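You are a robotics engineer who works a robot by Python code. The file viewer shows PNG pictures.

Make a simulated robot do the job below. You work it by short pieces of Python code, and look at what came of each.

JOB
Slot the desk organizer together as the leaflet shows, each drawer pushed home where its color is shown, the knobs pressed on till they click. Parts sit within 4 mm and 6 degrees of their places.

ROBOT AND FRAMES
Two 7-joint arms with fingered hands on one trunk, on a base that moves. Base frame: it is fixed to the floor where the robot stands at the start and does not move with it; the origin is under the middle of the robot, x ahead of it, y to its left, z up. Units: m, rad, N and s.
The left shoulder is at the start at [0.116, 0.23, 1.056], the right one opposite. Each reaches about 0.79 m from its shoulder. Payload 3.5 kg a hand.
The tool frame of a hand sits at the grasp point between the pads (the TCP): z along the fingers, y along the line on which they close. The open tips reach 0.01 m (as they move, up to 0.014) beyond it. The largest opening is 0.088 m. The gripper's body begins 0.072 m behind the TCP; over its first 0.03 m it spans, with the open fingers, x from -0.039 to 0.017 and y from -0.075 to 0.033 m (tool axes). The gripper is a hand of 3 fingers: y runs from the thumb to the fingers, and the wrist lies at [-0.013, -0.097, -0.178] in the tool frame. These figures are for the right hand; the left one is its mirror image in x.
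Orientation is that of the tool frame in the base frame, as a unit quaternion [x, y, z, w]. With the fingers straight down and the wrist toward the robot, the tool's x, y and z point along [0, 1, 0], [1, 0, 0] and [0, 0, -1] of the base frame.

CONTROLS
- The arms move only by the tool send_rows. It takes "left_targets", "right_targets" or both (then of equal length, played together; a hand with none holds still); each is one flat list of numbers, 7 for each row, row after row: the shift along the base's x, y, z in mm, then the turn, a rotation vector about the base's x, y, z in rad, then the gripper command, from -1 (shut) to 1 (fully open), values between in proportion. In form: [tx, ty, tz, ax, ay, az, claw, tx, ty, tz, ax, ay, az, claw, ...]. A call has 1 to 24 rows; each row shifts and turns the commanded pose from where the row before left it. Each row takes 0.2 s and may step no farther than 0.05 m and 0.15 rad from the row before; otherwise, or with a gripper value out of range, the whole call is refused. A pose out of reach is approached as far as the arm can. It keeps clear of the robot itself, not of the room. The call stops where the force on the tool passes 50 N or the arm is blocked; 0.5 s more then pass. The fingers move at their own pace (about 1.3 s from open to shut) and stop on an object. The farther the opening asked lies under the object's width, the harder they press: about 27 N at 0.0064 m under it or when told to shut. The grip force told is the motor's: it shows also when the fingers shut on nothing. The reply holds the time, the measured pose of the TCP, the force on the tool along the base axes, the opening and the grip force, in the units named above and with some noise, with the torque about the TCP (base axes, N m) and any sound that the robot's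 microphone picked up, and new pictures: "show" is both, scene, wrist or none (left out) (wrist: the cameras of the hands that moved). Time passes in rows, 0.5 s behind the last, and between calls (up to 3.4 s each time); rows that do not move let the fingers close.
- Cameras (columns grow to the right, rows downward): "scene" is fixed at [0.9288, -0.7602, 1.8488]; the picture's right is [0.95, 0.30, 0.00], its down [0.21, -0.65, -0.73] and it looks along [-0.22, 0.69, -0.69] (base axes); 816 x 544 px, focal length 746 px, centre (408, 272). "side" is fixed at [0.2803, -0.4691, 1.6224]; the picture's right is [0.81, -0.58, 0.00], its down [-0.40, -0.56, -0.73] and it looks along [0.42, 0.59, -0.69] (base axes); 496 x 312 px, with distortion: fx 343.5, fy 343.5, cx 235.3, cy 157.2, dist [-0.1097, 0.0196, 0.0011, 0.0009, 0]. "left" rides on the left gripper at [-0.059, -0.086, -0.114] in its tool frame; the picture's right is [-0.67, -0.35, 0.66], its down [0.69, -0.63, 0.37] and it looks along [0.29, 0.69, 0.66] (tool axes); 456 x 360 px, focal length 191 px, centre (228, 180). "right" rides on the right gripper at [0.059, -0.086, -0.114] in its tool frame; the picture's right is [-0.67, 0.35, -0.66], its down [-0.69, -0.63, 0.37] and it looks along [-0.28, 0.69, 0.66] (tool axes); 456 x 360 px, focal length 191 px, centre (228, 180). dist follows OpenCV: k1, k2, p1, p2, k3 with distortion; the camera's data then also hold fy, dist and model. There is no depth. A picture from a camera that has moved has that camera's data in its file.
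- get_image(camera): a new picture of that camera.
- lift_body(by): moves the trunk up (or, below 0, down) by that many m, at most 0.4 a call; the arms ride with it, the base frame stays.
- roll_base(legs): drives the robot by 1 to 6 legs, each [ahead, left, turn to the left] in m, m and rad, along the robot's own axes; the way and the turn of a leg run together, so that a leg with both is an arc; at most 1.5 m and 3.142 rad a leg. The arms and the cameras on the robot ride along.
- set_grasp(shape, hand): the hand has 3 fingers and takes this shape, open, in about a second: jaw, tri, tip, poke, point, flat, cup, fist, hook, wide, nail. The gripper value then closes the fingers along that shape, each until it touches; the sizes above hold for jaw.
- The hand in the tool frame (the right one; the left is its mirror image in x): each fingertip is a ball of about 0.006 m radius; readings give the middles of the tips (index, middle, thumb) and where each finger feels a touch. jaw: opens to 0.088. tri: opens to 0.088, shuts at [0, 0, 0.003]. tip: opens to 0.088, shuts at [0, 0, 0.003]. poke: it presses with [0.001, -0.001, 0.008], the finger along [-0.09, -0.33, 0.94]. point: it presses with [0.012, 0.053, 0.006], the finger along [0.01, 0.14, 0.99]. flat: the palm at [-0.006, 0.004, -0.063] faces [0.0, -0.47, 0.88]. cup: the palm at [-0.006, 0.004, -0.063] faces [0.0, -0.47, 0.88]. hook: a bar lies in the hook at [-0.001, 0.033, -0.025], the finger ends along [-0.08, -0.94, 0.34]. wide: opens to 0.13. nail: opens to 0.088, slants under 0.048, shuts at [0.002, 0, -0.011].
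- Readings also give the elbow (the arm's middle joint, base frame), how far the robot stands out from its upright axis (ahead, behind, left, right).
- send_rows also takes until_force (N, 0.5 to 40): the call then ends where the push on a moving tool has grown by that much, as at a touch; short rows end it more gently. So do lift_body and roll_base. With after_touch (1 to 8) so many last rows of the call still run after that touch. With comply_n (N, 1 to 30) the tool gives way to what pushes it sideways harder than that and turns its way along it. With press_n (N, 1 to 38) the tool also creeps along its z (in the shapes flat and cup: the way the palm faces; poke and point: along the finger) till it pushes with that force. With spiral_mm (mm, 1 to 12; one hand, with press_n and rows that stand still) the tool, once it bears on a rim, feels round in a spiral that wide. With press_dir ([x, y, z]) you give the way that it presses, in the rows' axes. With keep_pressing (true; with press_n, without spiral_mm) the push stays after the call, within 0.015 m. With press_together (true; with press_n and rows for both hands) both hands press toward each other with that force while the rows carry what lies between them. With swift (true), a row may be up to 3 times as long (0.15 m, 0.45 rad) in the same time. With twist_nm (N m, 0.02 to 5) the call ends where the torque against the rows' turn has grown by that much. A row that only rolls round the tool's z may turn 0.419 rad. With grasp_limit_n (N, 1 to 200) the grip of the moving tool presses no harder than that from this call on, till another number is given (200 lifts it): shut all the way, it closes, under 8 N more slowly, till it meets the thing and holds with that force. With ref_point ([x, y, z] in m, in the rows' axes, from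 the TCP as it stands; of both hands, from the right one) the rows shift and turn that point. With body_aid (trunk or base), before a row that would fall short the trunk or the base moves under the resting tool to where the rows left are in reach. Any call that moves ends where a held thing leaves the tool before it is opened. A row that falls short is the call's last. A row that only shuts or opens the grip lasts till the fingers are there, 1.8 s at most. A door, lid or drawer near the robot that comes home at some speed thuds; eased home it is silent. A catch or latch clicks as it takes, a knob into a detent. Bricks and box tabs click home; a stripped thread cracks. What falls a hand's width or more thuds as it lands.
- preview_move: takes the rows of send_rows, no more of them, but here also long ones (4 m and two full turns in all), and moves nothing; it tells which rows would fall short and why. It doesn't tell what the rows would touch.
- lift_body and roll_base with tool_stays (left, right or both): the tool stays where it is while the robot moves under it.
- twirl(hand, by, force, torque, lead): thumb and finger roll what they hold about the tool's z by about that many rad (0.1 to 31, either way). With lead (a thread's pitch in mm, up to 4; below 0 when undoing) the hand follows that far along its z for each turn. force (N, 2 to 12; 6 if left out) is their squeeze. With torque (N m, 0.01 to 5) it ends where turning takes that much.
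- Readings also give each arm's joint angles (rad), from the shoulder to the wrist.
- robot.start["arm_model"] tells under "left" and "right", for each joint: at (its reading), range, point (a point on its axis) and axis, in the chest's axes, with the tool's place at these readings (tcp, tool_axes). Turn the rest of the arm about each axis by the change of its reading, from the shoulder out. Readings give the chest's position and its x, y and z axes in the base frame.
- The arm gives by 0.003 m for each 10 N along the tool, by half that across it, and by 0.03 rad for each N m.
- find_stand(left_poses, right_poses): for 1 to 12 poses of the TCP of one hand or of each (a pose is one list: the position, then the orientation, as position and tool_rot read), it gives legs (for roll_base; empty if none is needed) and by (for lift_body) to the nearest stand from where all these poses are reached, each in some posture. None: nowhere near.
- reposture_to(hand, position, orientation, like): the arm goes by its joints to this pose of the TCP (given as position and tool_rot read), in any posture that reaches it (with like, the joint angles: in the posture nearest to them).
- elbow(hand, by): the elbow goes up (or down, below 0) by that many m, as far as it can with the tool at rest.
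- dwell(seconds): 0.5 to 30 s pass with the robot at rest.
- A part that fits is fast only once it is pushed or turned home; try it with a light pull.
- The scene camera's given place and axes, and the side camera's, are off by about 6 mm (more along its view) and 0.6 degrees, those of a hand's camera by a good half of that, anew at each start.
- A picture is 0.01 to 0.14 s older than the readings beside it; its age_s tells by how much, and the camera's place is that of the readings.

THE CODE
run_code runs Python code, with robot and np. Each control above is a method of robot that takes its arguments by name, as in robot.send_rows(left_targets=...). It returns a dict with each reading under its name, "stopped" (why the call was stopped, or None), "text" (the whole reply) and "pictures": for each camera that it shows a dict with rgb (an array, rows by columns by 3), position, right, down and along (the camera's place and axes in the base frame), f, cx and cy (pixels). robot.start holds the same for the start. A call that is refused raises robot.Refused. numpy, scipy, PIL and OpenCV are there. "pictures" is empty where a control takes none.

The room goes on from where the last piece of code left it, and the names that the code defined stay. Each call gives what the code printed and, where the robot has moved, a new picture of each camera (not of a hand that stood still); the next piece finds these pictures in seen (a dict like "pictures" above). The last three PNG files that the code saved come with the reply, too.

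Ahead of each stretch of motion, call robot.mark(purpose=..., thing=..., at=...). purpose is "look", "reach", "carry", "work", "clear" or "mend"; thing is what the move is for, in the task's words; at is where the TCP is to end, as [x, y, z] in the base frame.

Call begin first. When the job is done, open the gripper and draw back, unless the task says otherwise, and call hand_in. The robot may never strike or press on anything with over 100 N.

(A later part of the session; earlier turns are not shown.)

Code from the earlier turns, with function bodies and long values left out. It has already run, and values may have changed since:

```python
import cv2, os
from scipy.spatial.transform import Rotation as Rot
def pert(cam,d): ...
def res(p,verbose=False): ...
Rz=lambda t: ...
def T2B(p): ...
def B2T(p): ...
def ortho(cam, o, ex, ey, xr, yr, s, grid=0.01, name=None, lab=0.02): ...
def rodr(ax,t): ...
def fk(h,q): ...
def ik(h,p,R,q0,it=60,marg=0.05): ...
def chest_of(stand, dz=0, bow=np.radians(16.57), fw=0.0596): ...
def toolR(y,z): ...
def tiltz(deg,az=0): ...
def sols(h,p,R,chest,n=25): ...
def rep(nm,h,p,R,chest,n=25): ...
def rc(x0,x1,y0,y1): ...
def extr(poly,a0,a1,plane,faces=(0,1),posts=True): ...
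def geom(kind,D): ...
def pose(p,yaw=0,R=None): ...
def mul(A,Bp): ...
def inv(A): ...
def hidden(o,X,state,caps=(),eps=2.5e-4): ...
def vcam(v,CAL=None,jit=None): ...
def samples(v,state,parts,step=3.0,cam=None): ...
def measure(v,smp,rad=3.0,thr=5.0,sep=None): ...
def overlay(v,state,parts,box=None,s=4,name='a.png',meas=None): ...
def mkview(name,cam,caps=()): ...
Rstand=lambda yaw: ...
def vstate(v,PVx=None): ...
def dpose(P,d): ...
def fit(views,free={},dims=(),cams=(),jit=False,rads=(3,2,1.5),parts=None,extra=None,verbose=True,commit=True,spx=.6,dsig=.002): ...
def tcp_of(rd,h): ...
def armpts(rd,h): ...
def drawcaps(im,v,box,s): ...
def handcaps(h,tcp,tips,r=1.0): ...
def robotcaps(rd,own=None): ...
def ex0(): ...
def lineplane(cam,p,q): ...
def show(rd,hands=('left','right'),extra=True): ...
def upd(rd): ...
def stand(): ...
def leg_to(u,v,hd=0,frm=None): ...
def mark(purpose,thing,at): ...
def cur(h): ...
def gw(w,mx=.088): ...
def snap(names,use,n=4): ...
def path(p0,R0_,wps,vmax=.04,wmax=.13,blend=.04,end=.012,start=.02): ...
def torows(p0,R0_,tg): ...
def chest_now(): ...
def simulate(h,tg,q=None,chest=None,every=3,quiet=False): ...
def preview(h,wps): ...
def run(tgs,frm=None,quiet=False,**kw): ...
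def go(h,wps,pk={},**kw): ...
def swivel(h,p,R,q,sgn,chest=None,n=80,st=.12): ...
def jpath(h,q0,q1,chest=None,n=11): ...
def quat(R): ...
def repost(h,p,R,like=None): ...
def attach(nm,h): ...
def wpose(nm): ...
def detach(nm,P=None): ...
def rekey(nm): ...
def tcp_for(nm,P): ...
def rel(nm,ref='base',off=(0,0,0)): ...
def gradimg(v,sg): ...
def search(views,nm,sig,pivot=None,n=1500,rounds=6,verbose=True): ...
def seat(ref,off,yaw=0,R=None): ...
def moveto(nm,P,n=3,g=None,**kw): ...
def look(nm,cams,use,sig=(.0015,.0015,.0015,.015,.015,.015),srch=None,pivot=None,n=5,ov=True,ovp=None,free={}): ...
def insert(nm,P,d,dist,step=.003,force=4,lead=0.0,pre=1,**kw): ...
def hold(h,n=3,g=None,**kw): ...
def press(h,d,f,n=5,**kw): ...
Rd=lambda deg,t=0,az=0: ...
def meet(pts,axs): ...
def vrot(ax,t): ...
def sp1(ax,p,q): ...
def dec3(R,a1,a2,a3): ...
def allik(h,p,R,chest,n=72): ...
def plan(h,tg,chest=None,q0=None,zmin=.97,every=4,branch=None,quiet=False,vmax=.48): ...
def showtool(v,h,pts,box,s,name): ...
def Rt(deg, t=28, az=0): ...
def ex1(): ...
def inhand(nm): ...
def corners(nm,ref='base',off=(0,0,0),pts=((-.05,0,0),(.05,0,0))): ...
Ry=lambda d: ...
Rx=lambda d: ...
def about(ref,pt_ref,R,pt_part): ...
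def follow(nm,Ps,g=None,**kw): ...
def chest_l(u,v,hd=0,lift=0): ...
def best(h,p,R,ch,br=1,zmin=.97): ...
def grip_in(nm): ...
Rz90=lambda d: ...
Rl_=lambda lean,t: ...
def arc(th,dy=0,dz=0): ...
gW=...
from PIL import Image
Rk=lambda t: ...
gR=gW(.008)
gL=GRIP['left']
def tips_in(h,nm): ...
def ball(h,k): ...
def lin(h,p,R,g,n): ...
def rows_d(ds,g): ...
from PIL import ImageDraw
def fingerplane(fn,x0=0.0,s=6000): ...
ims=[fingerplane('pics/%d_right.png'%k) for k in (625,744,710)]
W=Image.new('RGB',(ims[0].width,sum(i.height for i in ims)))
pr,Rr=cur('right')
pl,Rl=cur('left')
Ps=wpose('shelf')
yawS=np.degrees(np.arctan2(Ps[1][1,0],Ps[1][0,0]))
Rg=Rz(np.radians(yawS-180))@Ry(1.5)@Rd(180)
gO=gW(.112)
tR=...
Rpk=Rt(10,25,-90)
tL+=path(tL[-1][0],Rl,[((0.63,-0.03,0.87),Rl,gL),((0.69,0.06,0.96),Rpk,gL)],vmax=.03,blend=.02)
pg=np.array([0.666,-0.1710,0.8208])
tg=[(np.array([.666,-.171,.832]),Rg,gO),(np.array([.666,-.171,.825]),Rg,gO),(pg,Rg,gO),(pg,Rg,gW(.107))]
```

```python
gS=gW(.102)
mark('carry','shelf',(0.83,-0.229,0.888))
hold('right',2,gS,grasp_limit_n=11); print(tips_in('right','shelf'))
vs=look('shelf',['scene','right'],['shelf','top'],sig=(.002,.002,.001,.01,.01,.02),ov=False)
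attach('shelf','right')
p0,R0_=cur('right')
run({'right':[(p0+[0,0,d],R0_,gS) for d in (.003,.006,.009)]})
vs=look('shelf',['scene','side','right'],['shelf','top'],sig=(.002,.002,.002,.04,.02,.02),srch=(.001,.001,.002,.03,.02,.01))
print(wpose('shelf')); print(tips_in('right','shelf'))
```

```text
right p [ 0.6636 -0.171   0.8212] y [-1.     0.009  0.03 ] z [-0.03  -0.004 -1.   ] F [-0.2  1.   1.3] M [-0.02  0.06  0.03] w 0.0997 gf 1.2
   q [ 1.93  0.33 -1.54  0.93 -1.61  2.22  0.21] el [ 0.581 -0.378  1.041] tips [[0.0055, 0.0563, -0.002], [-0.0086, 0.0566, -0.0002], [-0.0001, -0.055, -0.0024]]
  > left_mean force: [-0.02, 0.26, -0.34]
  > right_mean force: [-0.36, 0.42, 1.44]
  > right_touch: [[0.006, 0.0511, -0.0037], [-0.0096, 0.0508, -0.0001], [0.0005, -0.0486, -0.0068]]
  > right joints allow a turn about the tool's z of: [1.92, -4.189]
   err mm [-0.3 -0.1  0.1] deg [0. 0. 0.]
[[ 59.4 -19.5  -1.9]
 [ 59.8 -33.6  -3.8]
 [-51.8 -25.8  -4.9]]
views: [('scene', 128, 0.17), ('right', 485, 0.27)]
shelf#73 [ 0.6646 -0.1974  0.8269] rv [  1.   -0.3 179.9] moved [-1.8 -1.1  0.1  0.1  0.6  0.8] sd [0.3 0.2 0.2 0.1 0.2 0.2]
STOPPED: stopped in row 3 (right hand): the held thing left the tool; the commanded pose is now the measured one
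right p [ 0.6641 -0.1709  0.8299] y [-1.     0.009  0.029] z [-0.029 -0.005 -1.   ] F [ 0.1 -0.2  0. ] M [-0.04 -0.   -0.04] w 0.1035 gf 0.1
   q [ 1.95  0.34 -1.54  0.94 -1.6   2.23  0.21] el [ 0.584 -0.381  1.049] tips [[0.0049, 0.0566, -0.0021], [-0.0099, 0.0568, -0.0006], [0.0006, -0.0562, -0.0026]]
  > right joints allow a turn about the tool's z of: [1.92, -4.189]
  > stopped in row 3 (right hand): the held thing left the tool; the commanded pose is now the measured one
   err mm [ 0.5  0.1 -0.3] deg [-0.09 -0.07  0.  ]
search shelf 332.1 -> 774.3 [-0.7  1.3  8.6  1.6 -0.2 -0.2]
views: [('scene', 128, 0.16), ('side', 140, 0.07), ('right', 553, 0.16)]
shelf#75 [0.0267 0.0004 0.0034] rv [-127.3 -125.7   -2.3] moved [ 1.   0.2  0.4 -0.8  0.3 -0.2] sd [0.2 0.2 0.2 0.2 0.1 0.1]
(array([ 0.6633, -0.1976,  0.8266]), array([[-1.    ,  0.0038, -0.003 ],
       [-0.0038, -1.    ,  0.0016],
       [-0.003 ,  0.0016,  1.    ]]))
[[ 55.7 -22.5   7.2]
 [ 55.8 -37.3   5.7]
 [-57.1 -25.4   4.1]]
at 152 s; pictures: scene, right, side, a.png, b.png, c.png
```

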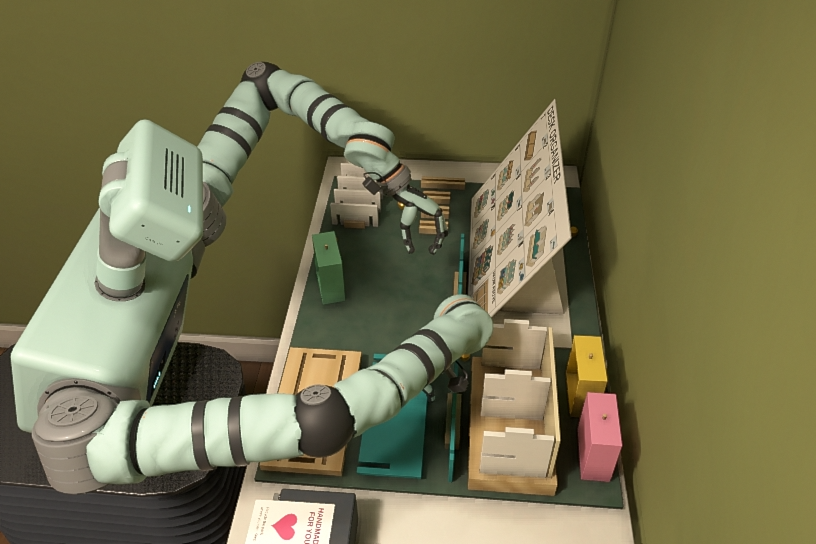

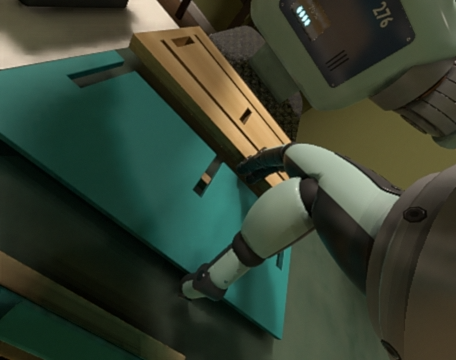

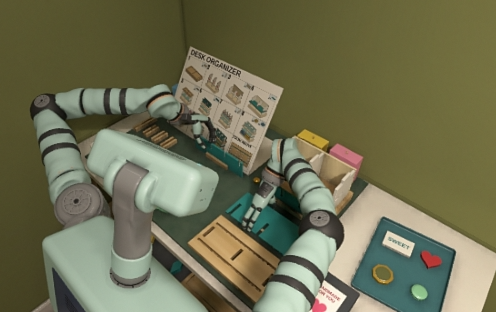

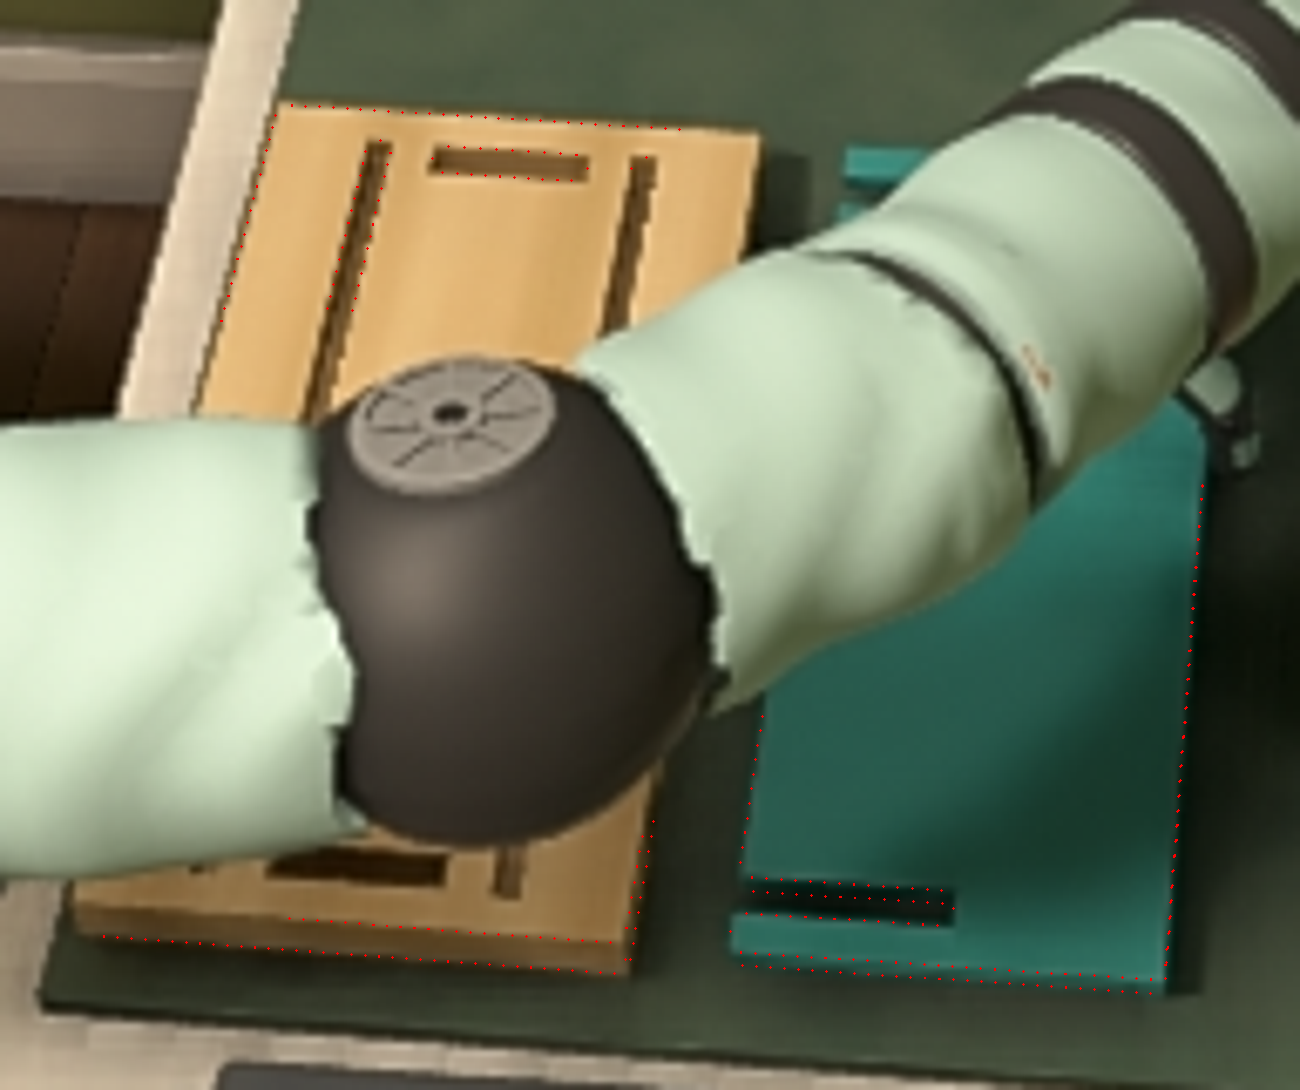

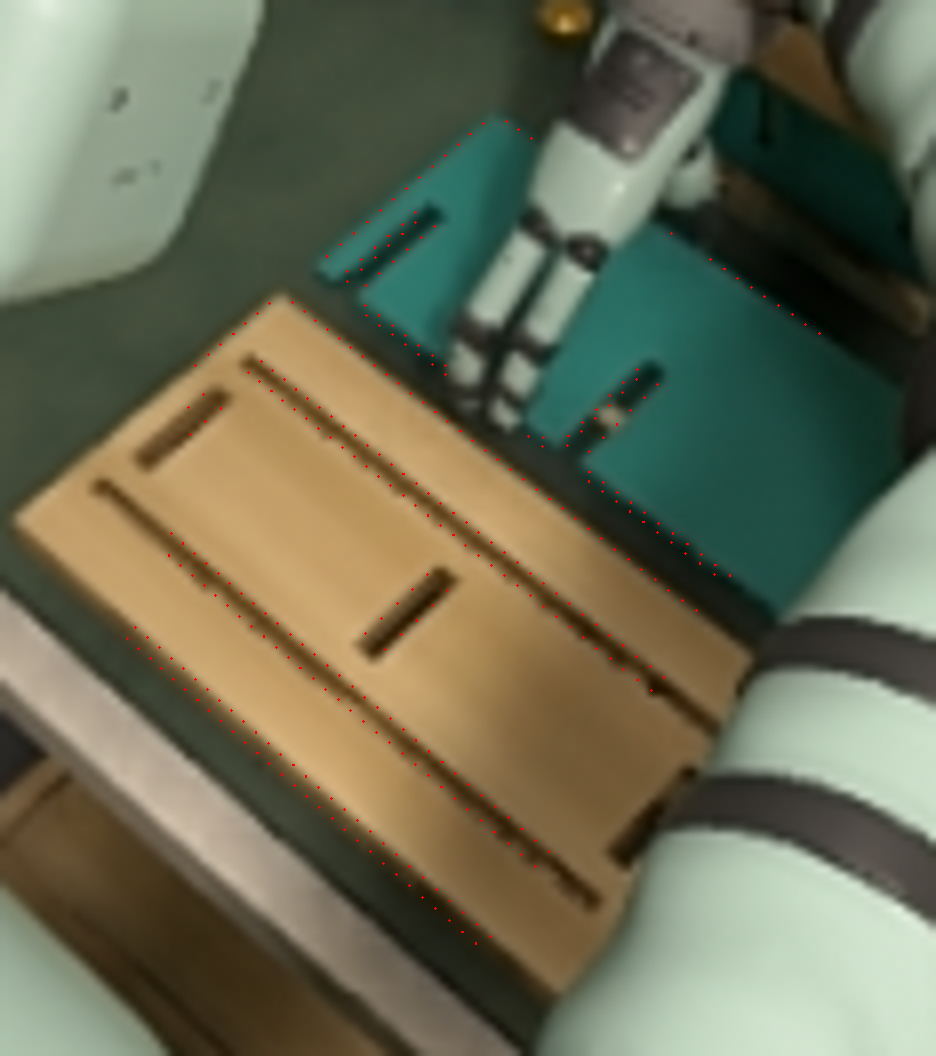

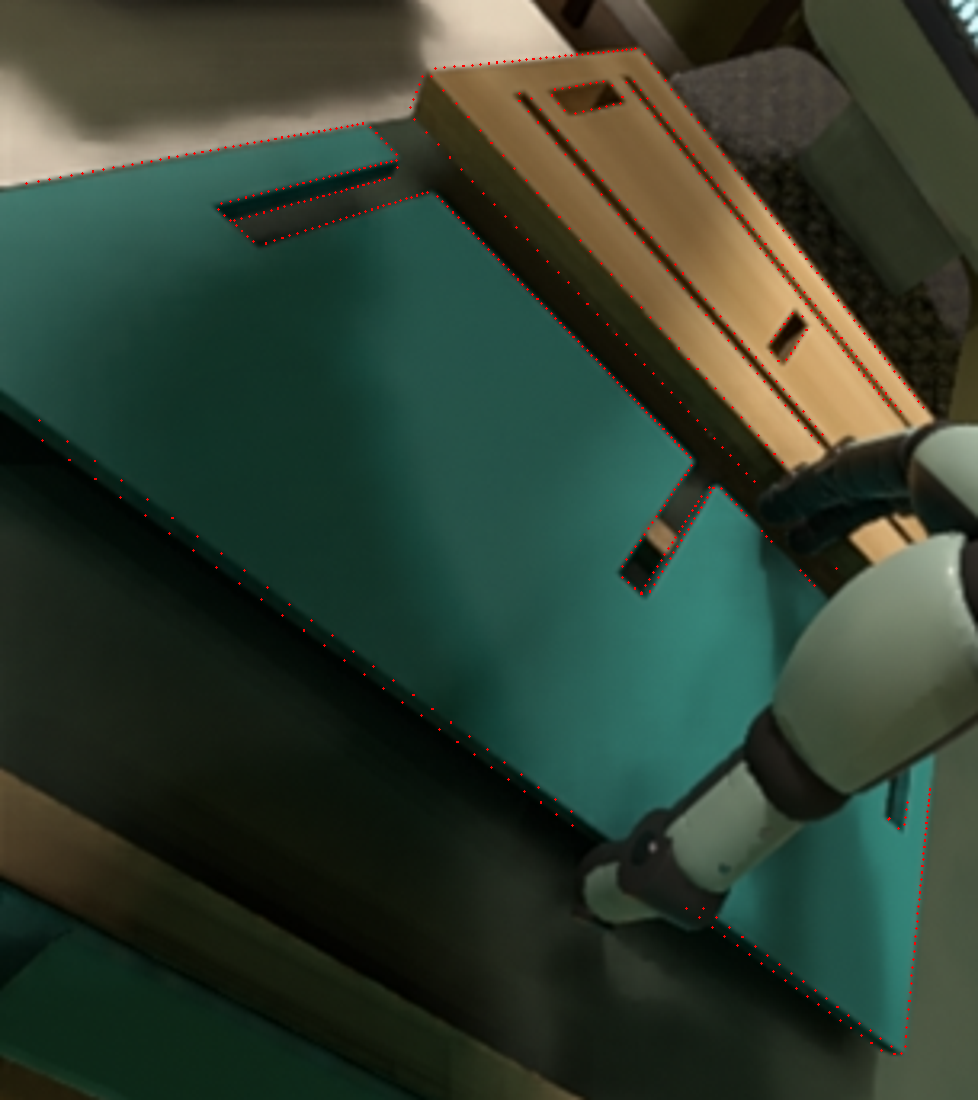

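```python
detach('shelf',wpose('shelf'))
Rg=Ry(1.2)@Rd(180); pg=np.array([0.6628,-0.1722,0.8196]); gS=gW(.096)
mark('mend','shelf',pg)
run({'right':[(pg+[0,0,.009],Rg,gW(.108)),(pg+[0,0,.004],Rg,gW(.108)),(pg,Rg,gW(.108)),(pg,Rg,gW(.108)),(pg,Rg,gS),(pg,Rg,gS),(pg,Rg,gS)]},grasp_limit_n=13)
print(tips_in('right','shelf'))
```

```text
right p [ 0.6616 -0.1724  0.8186] y [-1.     0.     0.023] z [-0.023  0.002 -1.   ] F [ 0.2 -0.   2.4] M [0.01 0.09 0.01] w 0.0989 gf 12.5
   q [ 1.93  0.35 -1.53  0.97 -1.6   2.2   0.23] el [ 0.583 -0.386  1.044] tips [[0.0049, 0.054, -0.0013], [-0.009, 0.0536, 0.0003], [0.0, -0.0541, -0.0016]]
  > left_mean force: [0.0, 0.02, -0.11]
  > right_mean force: [0.25, 0.29, 0.58]
  > right_touch: [[0.0067, 0.0503, -0.0055], [-0.0088, 0.051, -0.0006], [-0.0001, -0.0493, -0.0068]]
  > right joints allow a turn about the tool's z of: [1.92, -4.189]
   err mm [-1.2 -0.2 -1. ] deg [ 0.13  0.09 -0.03]
[[ 55.6 -20.5  -5.3]
 [ 55.2 -34.4  -6.9]
 [-52.5 -25.   -7.8]]
at 154 s; pictures: scene, right, side
```

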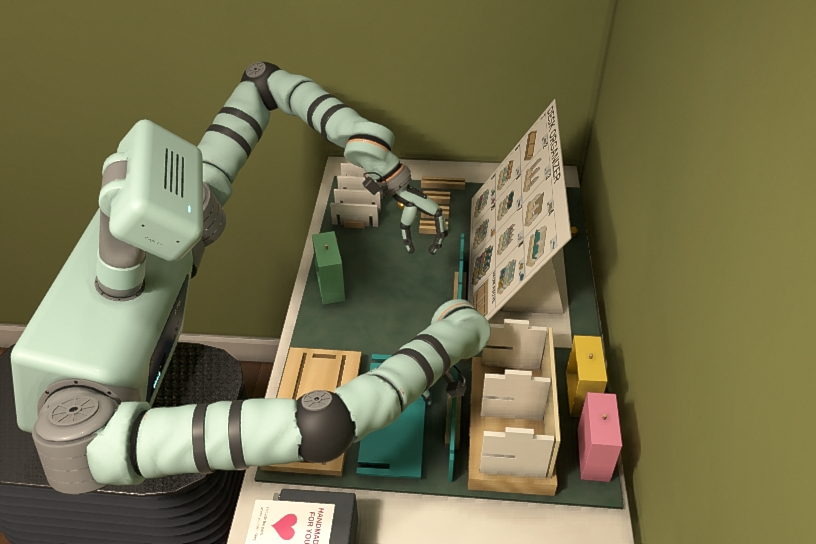

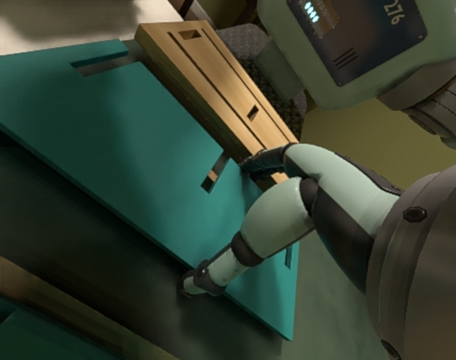

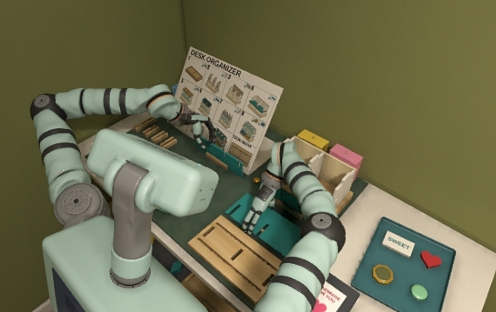

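```python
vs=look('shelf',['scene','right'],['shelf','top'],sig=(.002,.002,.001,.01,.01,.02),ov=False)
attach('shelf','right'); print(inhand('shelf'))
mark('carry','shelf',(0.83,-0.229,0.888))
p0,R0_=cur('right')
run({'right':[(p0+[0,0,d],R0_,gS) for d in (.003,.006,.010)]})
vs=look('shelf',['scene','side','right'],['shelf','top'],sig=(.002,.002,.002,.04,.02,.02),srch=(.001,.001,.002,.03,.02,.01))
print(wpose('shelf')); print(tips_in('right','shelf'))
```

```text
views: [('scene', 114, 0.17), ('right', 498, 0.23)]
shelf#77 [ 0.662  -0.1981  0.8269] rv [  -0.4    0.3 -179.2] moved [-1.4 -0.5  0.3  0.3  0.4  0.5] sd [0.3 0.2 0.2 0.1 0.2 0.2]
   twist -0.8  lean 1.0
None
right p [ 0.6629 -0.1723  0.8288] y [-1.    -0.001  0.021] z [-0.021  0.004 -1.   ] F [-0.4 -0.6 -1.5] M [0.04 0.02 0.01] w 0.0997 gf 13.0
   q [ 1.95  0.36 -1.53  0.97 -1.6   2.22  0.22] el [ 0.582 -0.383  1.049] tips [[0.0053, 0.0554, -0.001], [-0.0087, 0.055, 0.0001], [0.0, -0.0541, -0.0016]]
  > right_touch: [[0.0044, 0.0515, -0.0044], [-0.0084, 0.0511, -0.0024], [0.0006, -0.0486, -0.0064]]
  > right joints allow a turn about the tool's z of: [1.92, -4.189]
   err mm [1.3 0.1 0.2] deg [ 0.07 -0.09  0.09]
search shelf 445.8 -> 811.0 [-1.1  1.9  2.2  0.2 -4.9  0.3]
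views: [('scene', 122, 0.16), ('side', 148, 0.07), ('right', 558, 0.13)]
shelf#79 [ 0.0258  0.0013 -0.0053] rv [125.8 124.8   6.6] moved [ 1.2 -0.3  0.9 -0.2 -0.  -0.1] sd [0.2 0.2 0.2 0.2 0.1 0.1]
(array([ 0.6617, -0.1981,  0.834 ]), array([[-1.    ,  0.0085,  0.0017],
       [-0.0086, -0.996 , -0.0892],
       [ 0.001 , -0.0893,  0.996 ]]))
[[ 54.  -20.6  -5. ]
 [ 53.5 -34.4  -7.3]
 [-55.6 -24.9  -7. ]]
at 156 s; pictures: scene, right, side, a.png, b.png, c.png
```

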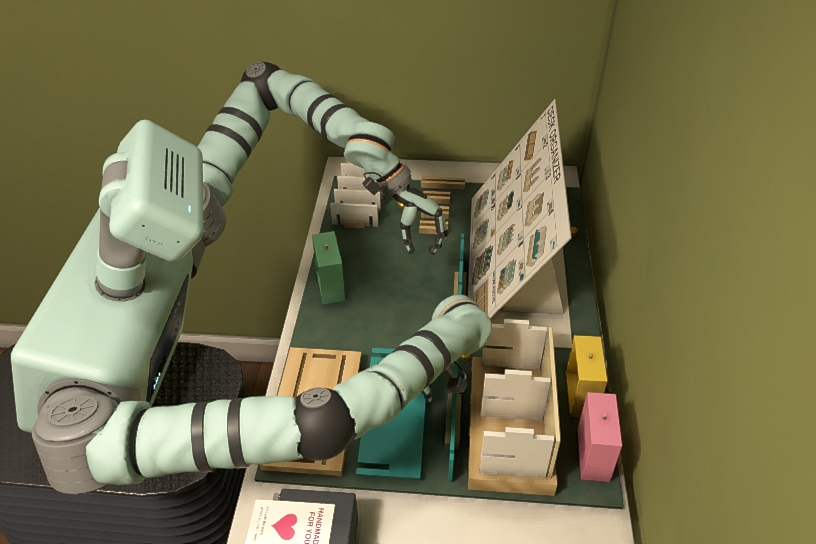

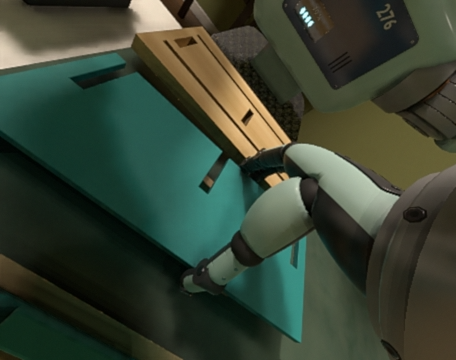

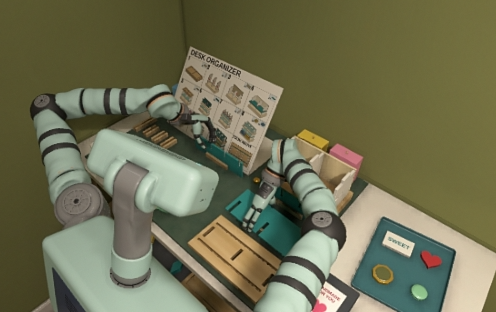

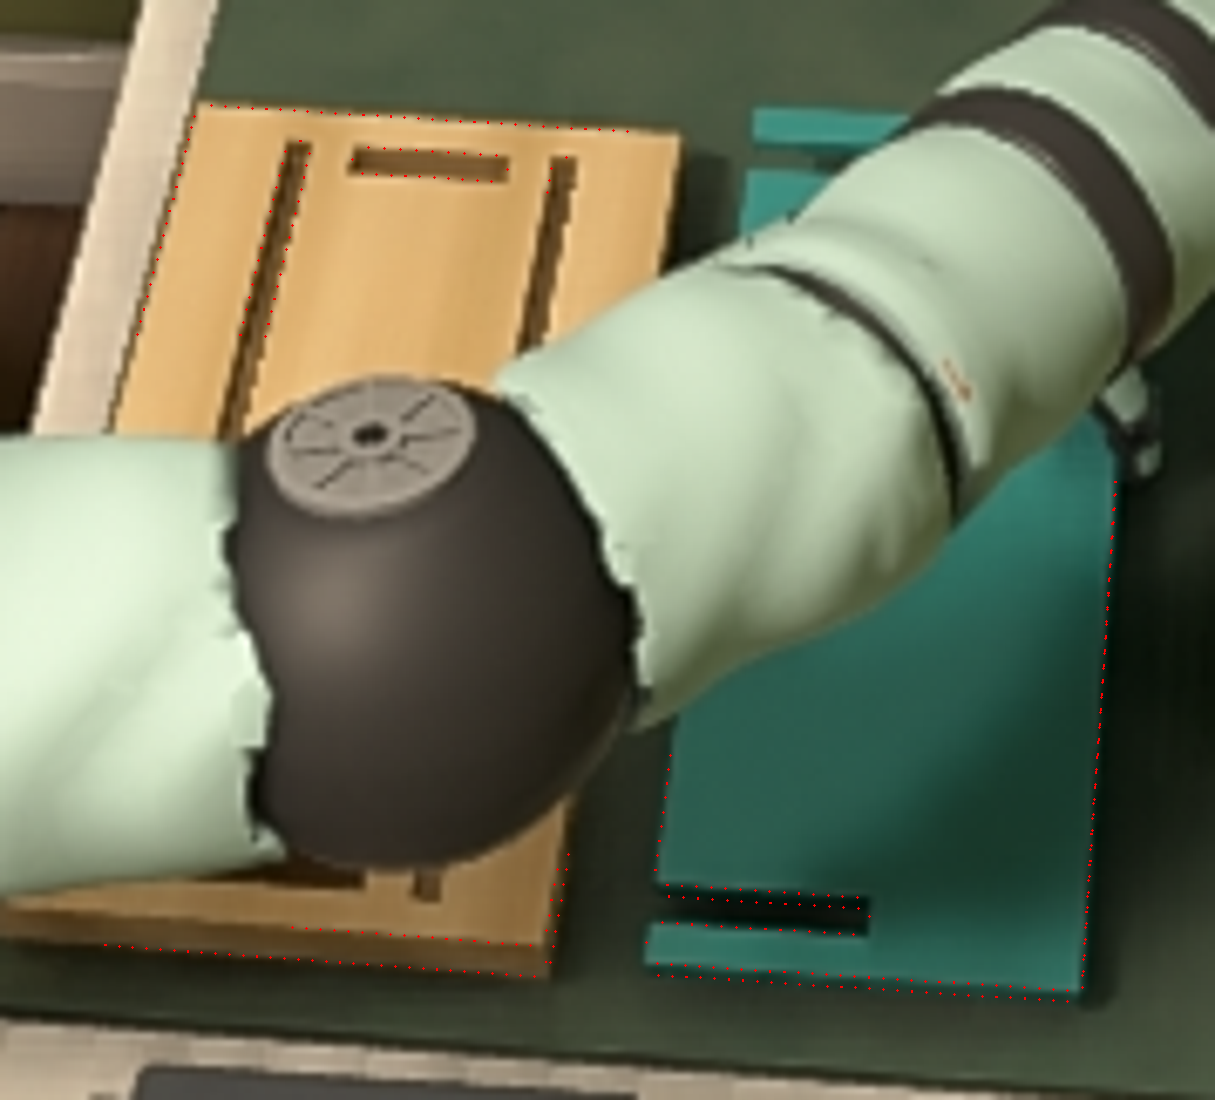

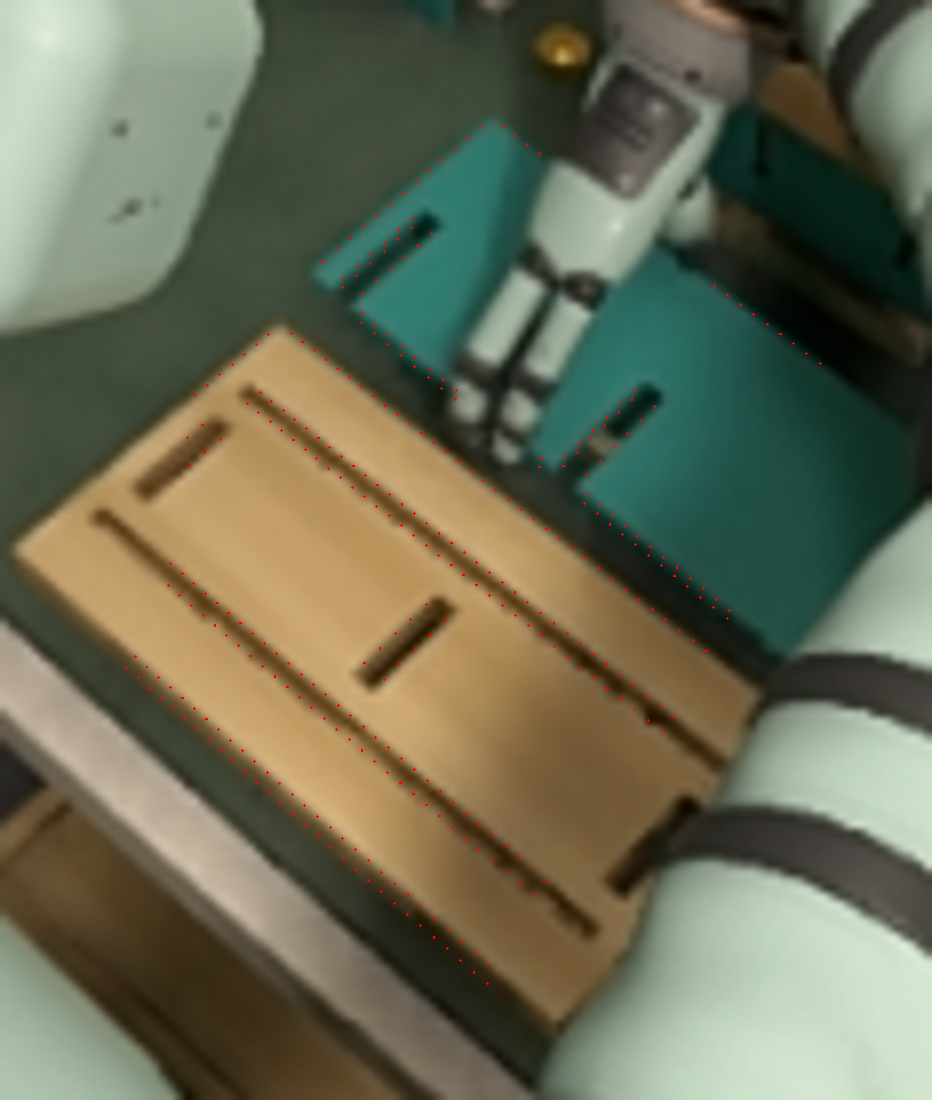

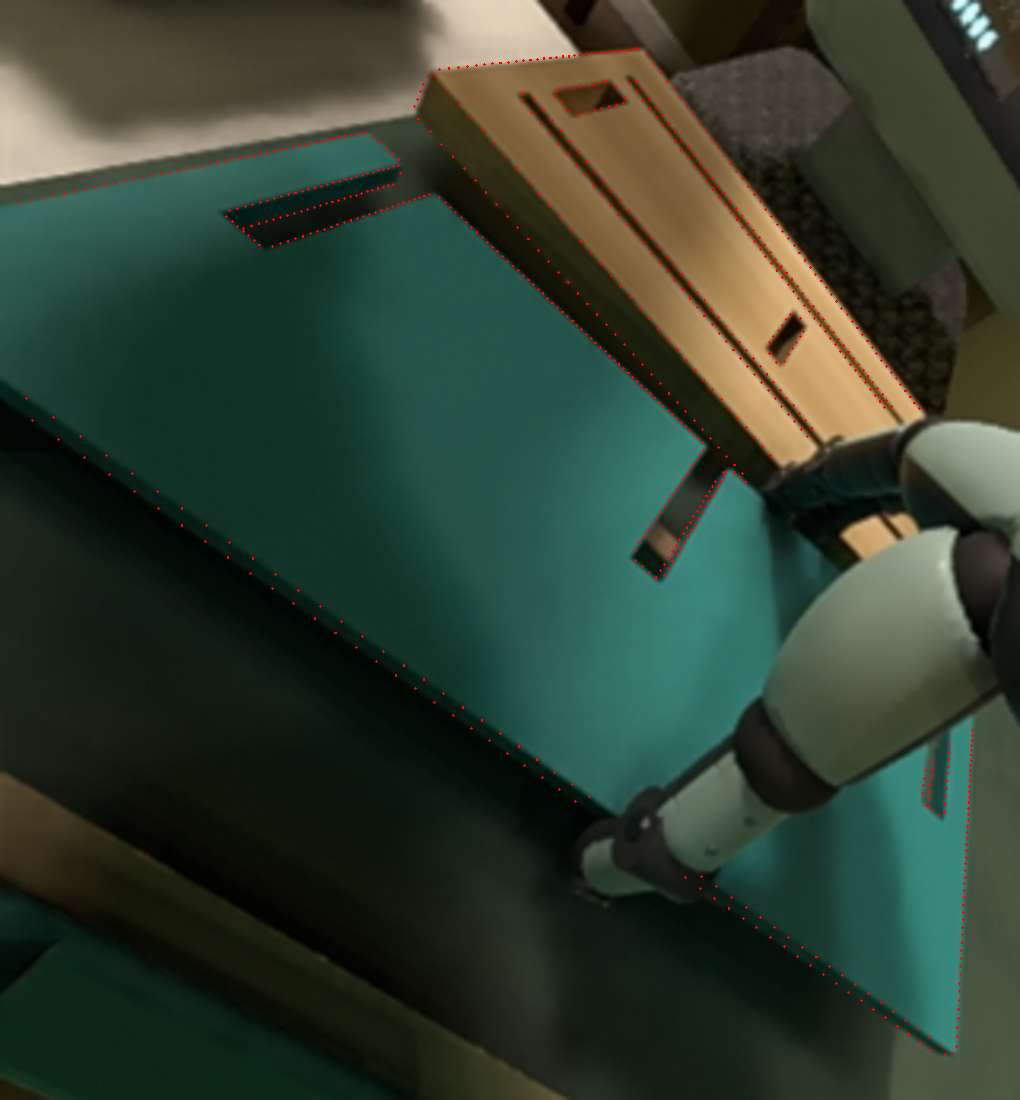

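```python
p0,R0_=cur('right')
run({'right':[(p0+[0,0,d],Rx(-a)@R0_,gS) for d,a in ((.001,2),(.002,4),(.003,6))]})
vs=look('shelf',['scene','side','right'],['shelf','top'],sig=(.002,.002,.002,.04,.02,.02),srch=(.001,.001,.002,.03,.06,.01),pivot=(0,-.026,-.003))
print(wpose('shelf')); print(tips_in('right','shelf'))
```

```text
right p [ 0.6632 -0.1732  0.8321] y [-1.     0.004  0.017] z [-0.018 -0.102 -0.995] F [ 0.2 -0.6 -1.1] M [ 0.03  0.03 -0.03] w 0.099 gf 12.6
   q [ 2.    0.29 -1.61  0.89 -1.63  2.31  0.18] el [ 0.579 -0.365  1.054] tips [[0.0055, 0.0547, -0.001], [-0.0087, 0.0538, -0.0003], [0.0, -0.0541, -0.0016]]
  > right_touch: [[0.0063, 0.051, -0.0046], [-0.0082, 0.0502, -0.0028], [0.0002, -0.0491, -0.007]]
  > right joints allow a turn about the tool's z of: [1.92, -0.698]
   err mm [ 0.3 -1.   0.3] deg [-0.05 -0.2  -0.16]
search shelf 406.7 -> 874.8 [-2.1  1.2  0.  -0.1 -7.4 -0.9]
views: [('scene', 151, 0.17), ('side', 131, 0.07), ('right', 568, 0.14)]
shelf#80 [ 0.0246  0.0016 -0.0014] rv [122.5 119.6  14. ] moved [ 1.  -0.6  0.5 -0.2 -0.1 -0.1] sd [0.2 0.2 0.2 0.2 0.1 0.1]
(array([ 0.6616, -0.1976,  0.836 ]), array([[-0.9998,  0.019 ,  0.0058],
       [-0.0196, -0.9932, -0.1148],
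       [ 0.0035, -0.1148,  0.9934]]))
[[ 52.7 -19.9  -3.9]
 [ 51.5 -33.6  -7.7]
 [-56.2 -22.7  -5.7]]
at 157 s; pictures: scene, right, side, a.png, b.png, c.png
```

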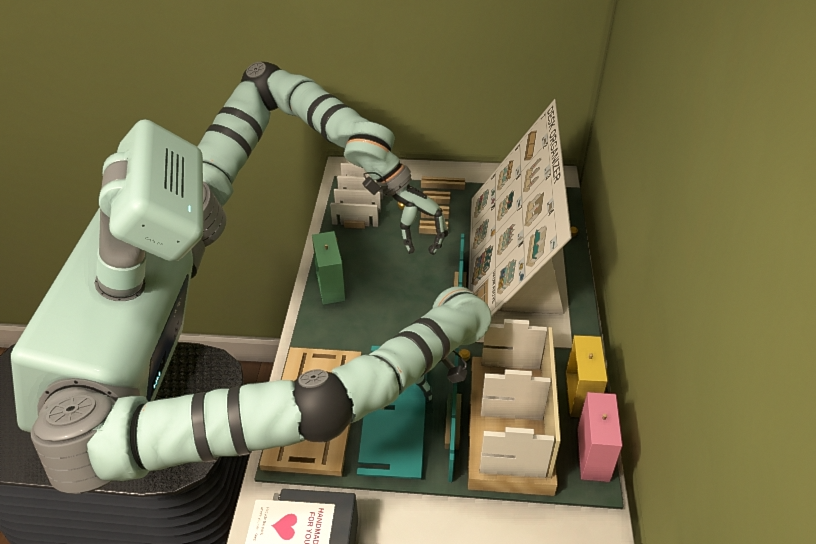

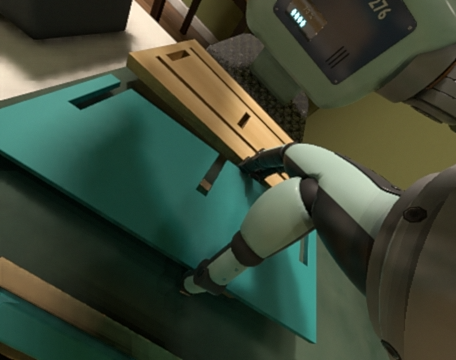

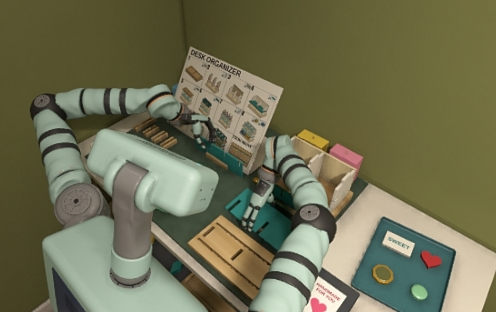

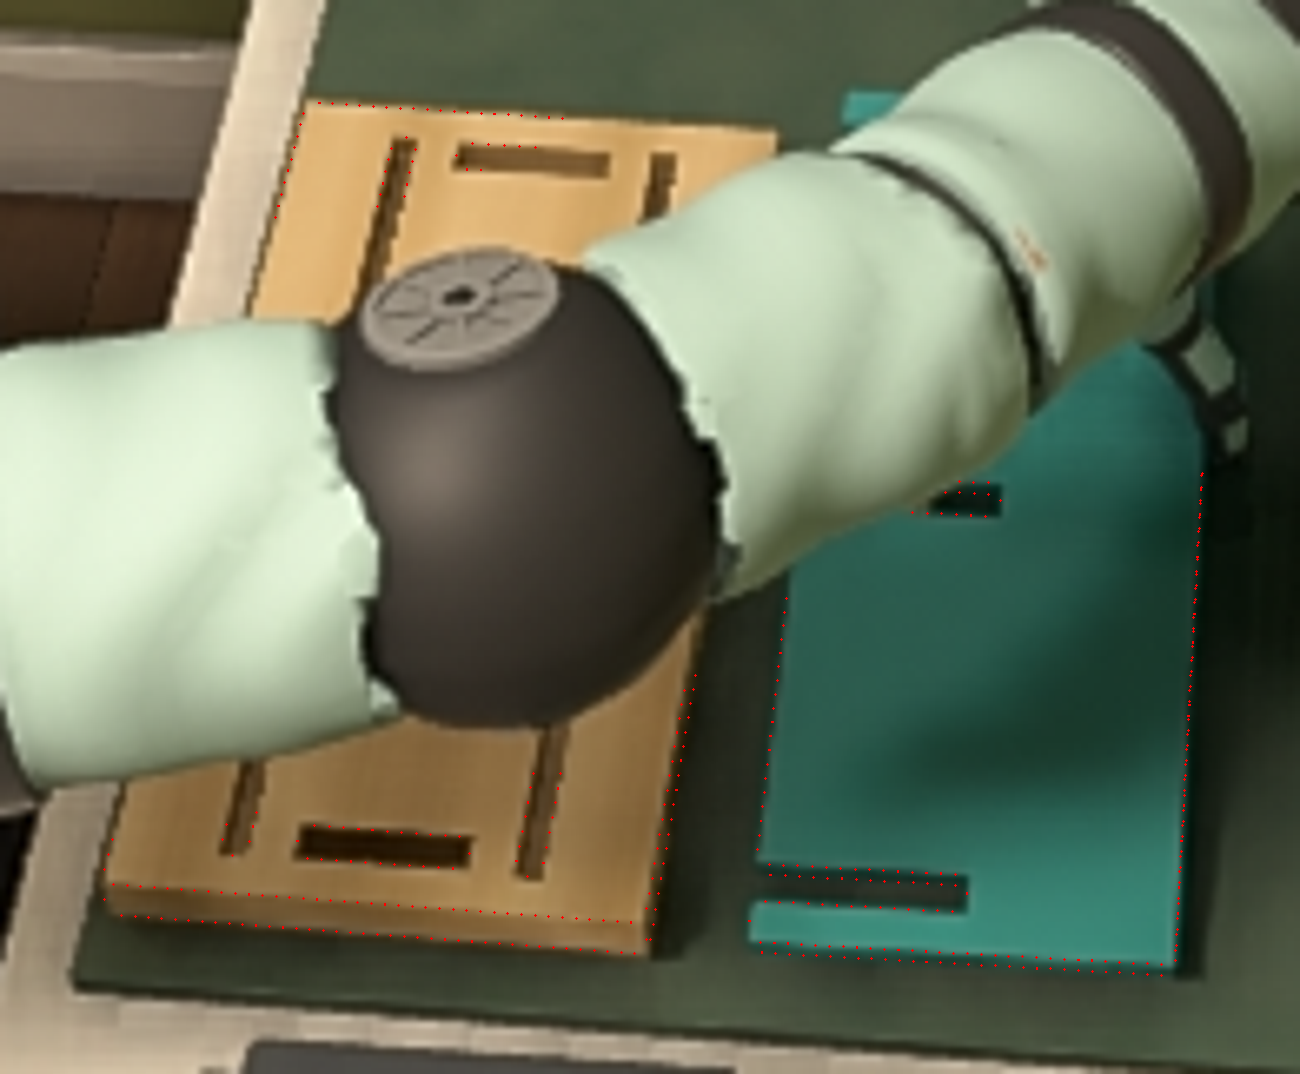

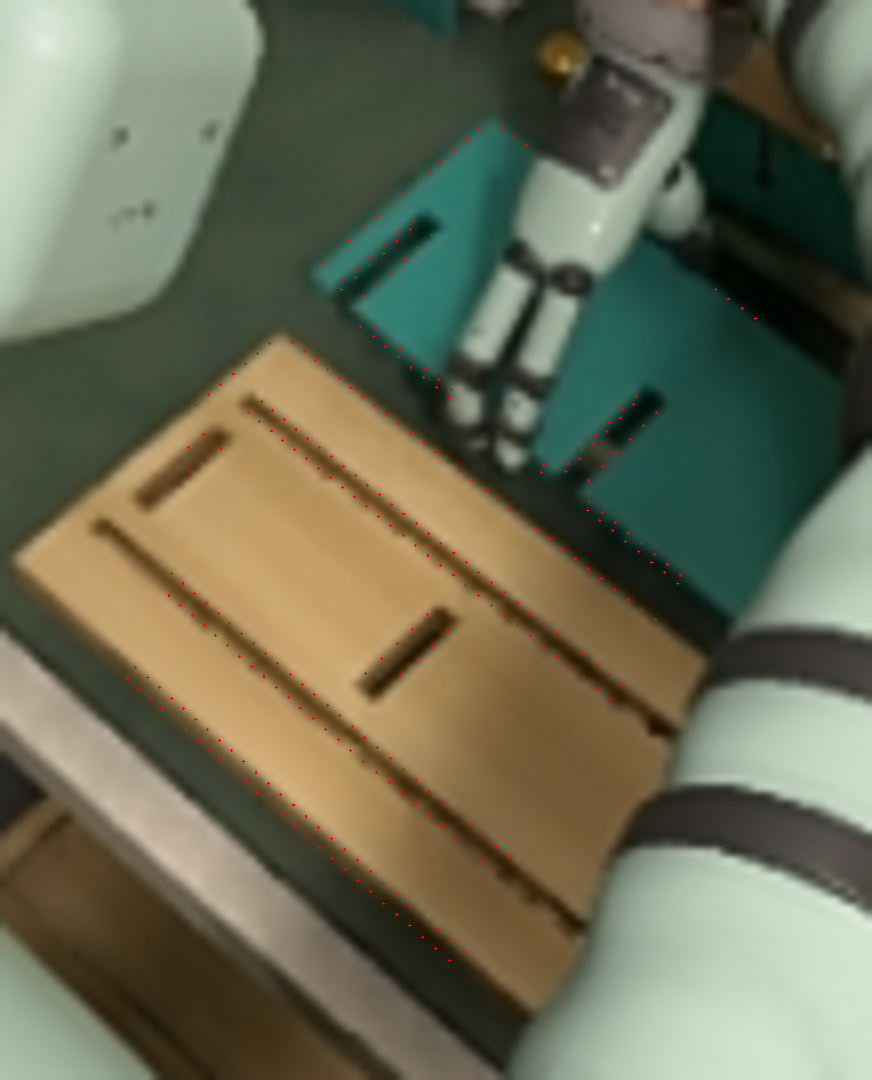

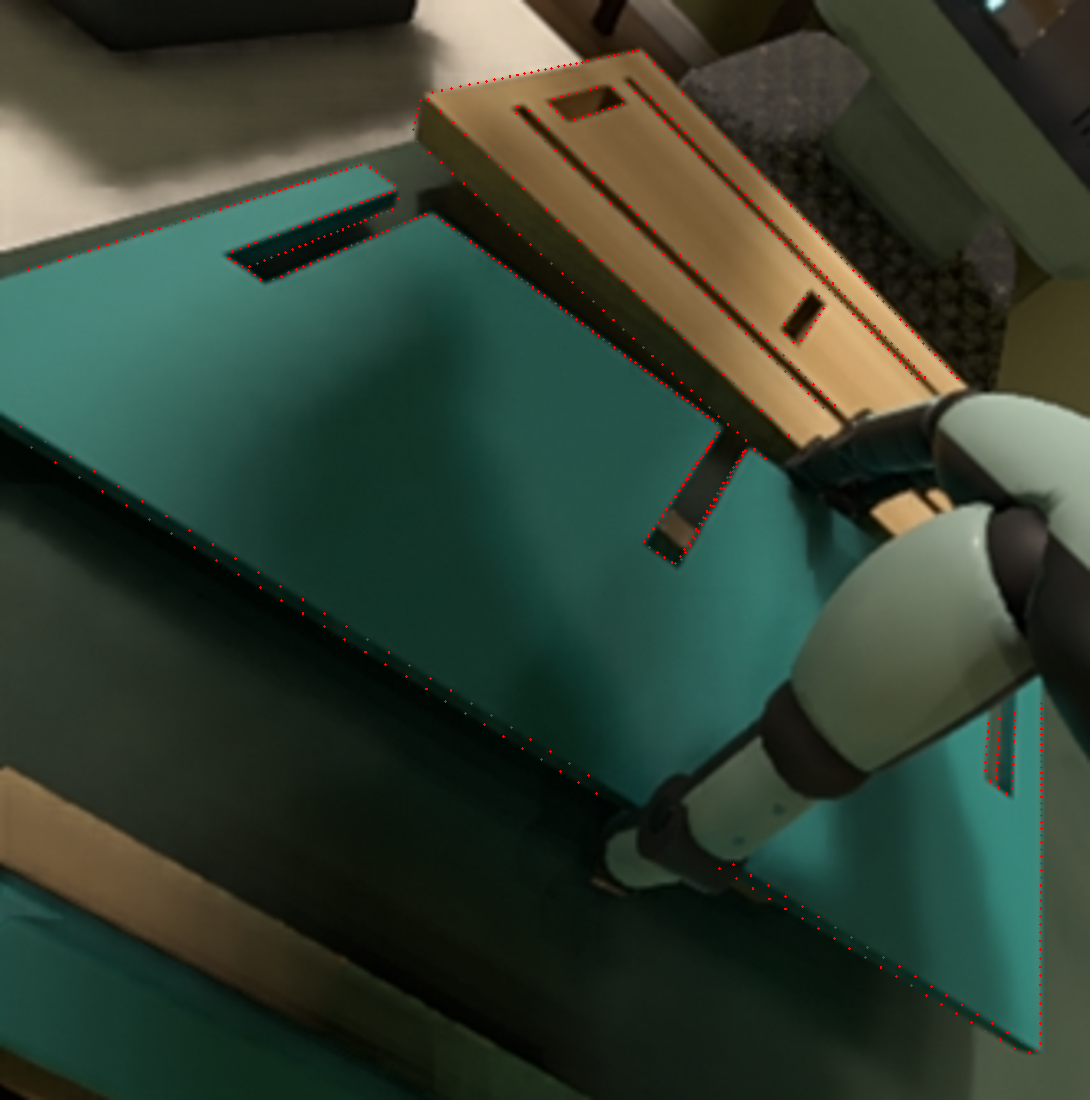

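```python
p0,R0_=cur('right'); Rg=Ry(1.2)@Rd(180)
mark('mend','shelf',(0.662,-0.2,0.819))
rv=Rot.from_matrix(Rg@R0_.T).as_rotvec(); Rk=lambda t:Rot.from_rotvec(rv*t).as_matrix()@R0_
pl_=np.array([0.6625,-0.1722,0.8205])
run({'right':[(p0+(pl_-p0)*t,Rk(t),gS) for t in (.3,.6,.85,1)]+[(pl_,Rg,gW(.109)),(pl_+[0,-.002,0],Rg,gW(.109))]+[(pl_+[0,-d,-.001],Rg,gW(.109)) for d in (.010,.020,.027)]})
detach('shelf',(np.array([0.662,-0.198,0.8268]),Rz(np.radians(180.5))))
vs=look('shelf',['scene','side','right'],['shelf','top'],sig=(.002,.002,.001,.01,.01,.02),srch=(.002,.002,.001,.005,.005,.02))
print(wpose('shelf')); print(tips_in('right','shelf'))
```

```text
right p [ 0.6617 -0.1993  0.8189] y [-1.     0.001  0.022] z [-0.022 -0.005 -1.   ] F [ 0.  -0.8  0.9] M [-0.02  0.01  0.  ] w 0.1092 gf 0.0
   q [ 1.92  0.44 -1.53  1.08 -1.6   2.18  0.25] el [ 0.585 -0.412  1.045] tips [[0.0052, 0.0601, -0.0049], [-0.0091, 0.0594, -0.0032], [-0.0003, -0.0605, -0.0058]]
  > right joints allow a turn about the tool's z of: [1.92, -4.189]
   err mm [-0.8 -0.1 -0.6] deg [-0.28  0.05 -0.03]
search shelf 557.3 -> 830.1 [-1.7 -0.5  2.7 -0.3 -0.8  0.3]
views: [('scene', 151, 0.16), ('side', 162, 0.08), ('right', 484, 0.23)]
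shelf#82 [ 0.661  -0.1988  0.8287] rv [   1.9   -0.7 -179.1] moved [ 0.8 -0.3 -0.9 -0.1 -0.4  0.1] sd [0.3 0.2 0.2 0.1 0.2 0.1]
(array([ 0.661 , -0.1988,  0.8287]), array([[-0.9997,  0.015 , -0.0215],
       [-0.0151, -0.9999,  0.0073],
       [-0.0214,  0.0076,  0.9997]]))
[[ 59.4   4.8  -2.3]
 [ 58.6  -9.5  -4. ]
 [-61.2   1.1  -6.6]]
at 159 s; pictures: scene, right, side, a.png, b.png, c.png
```

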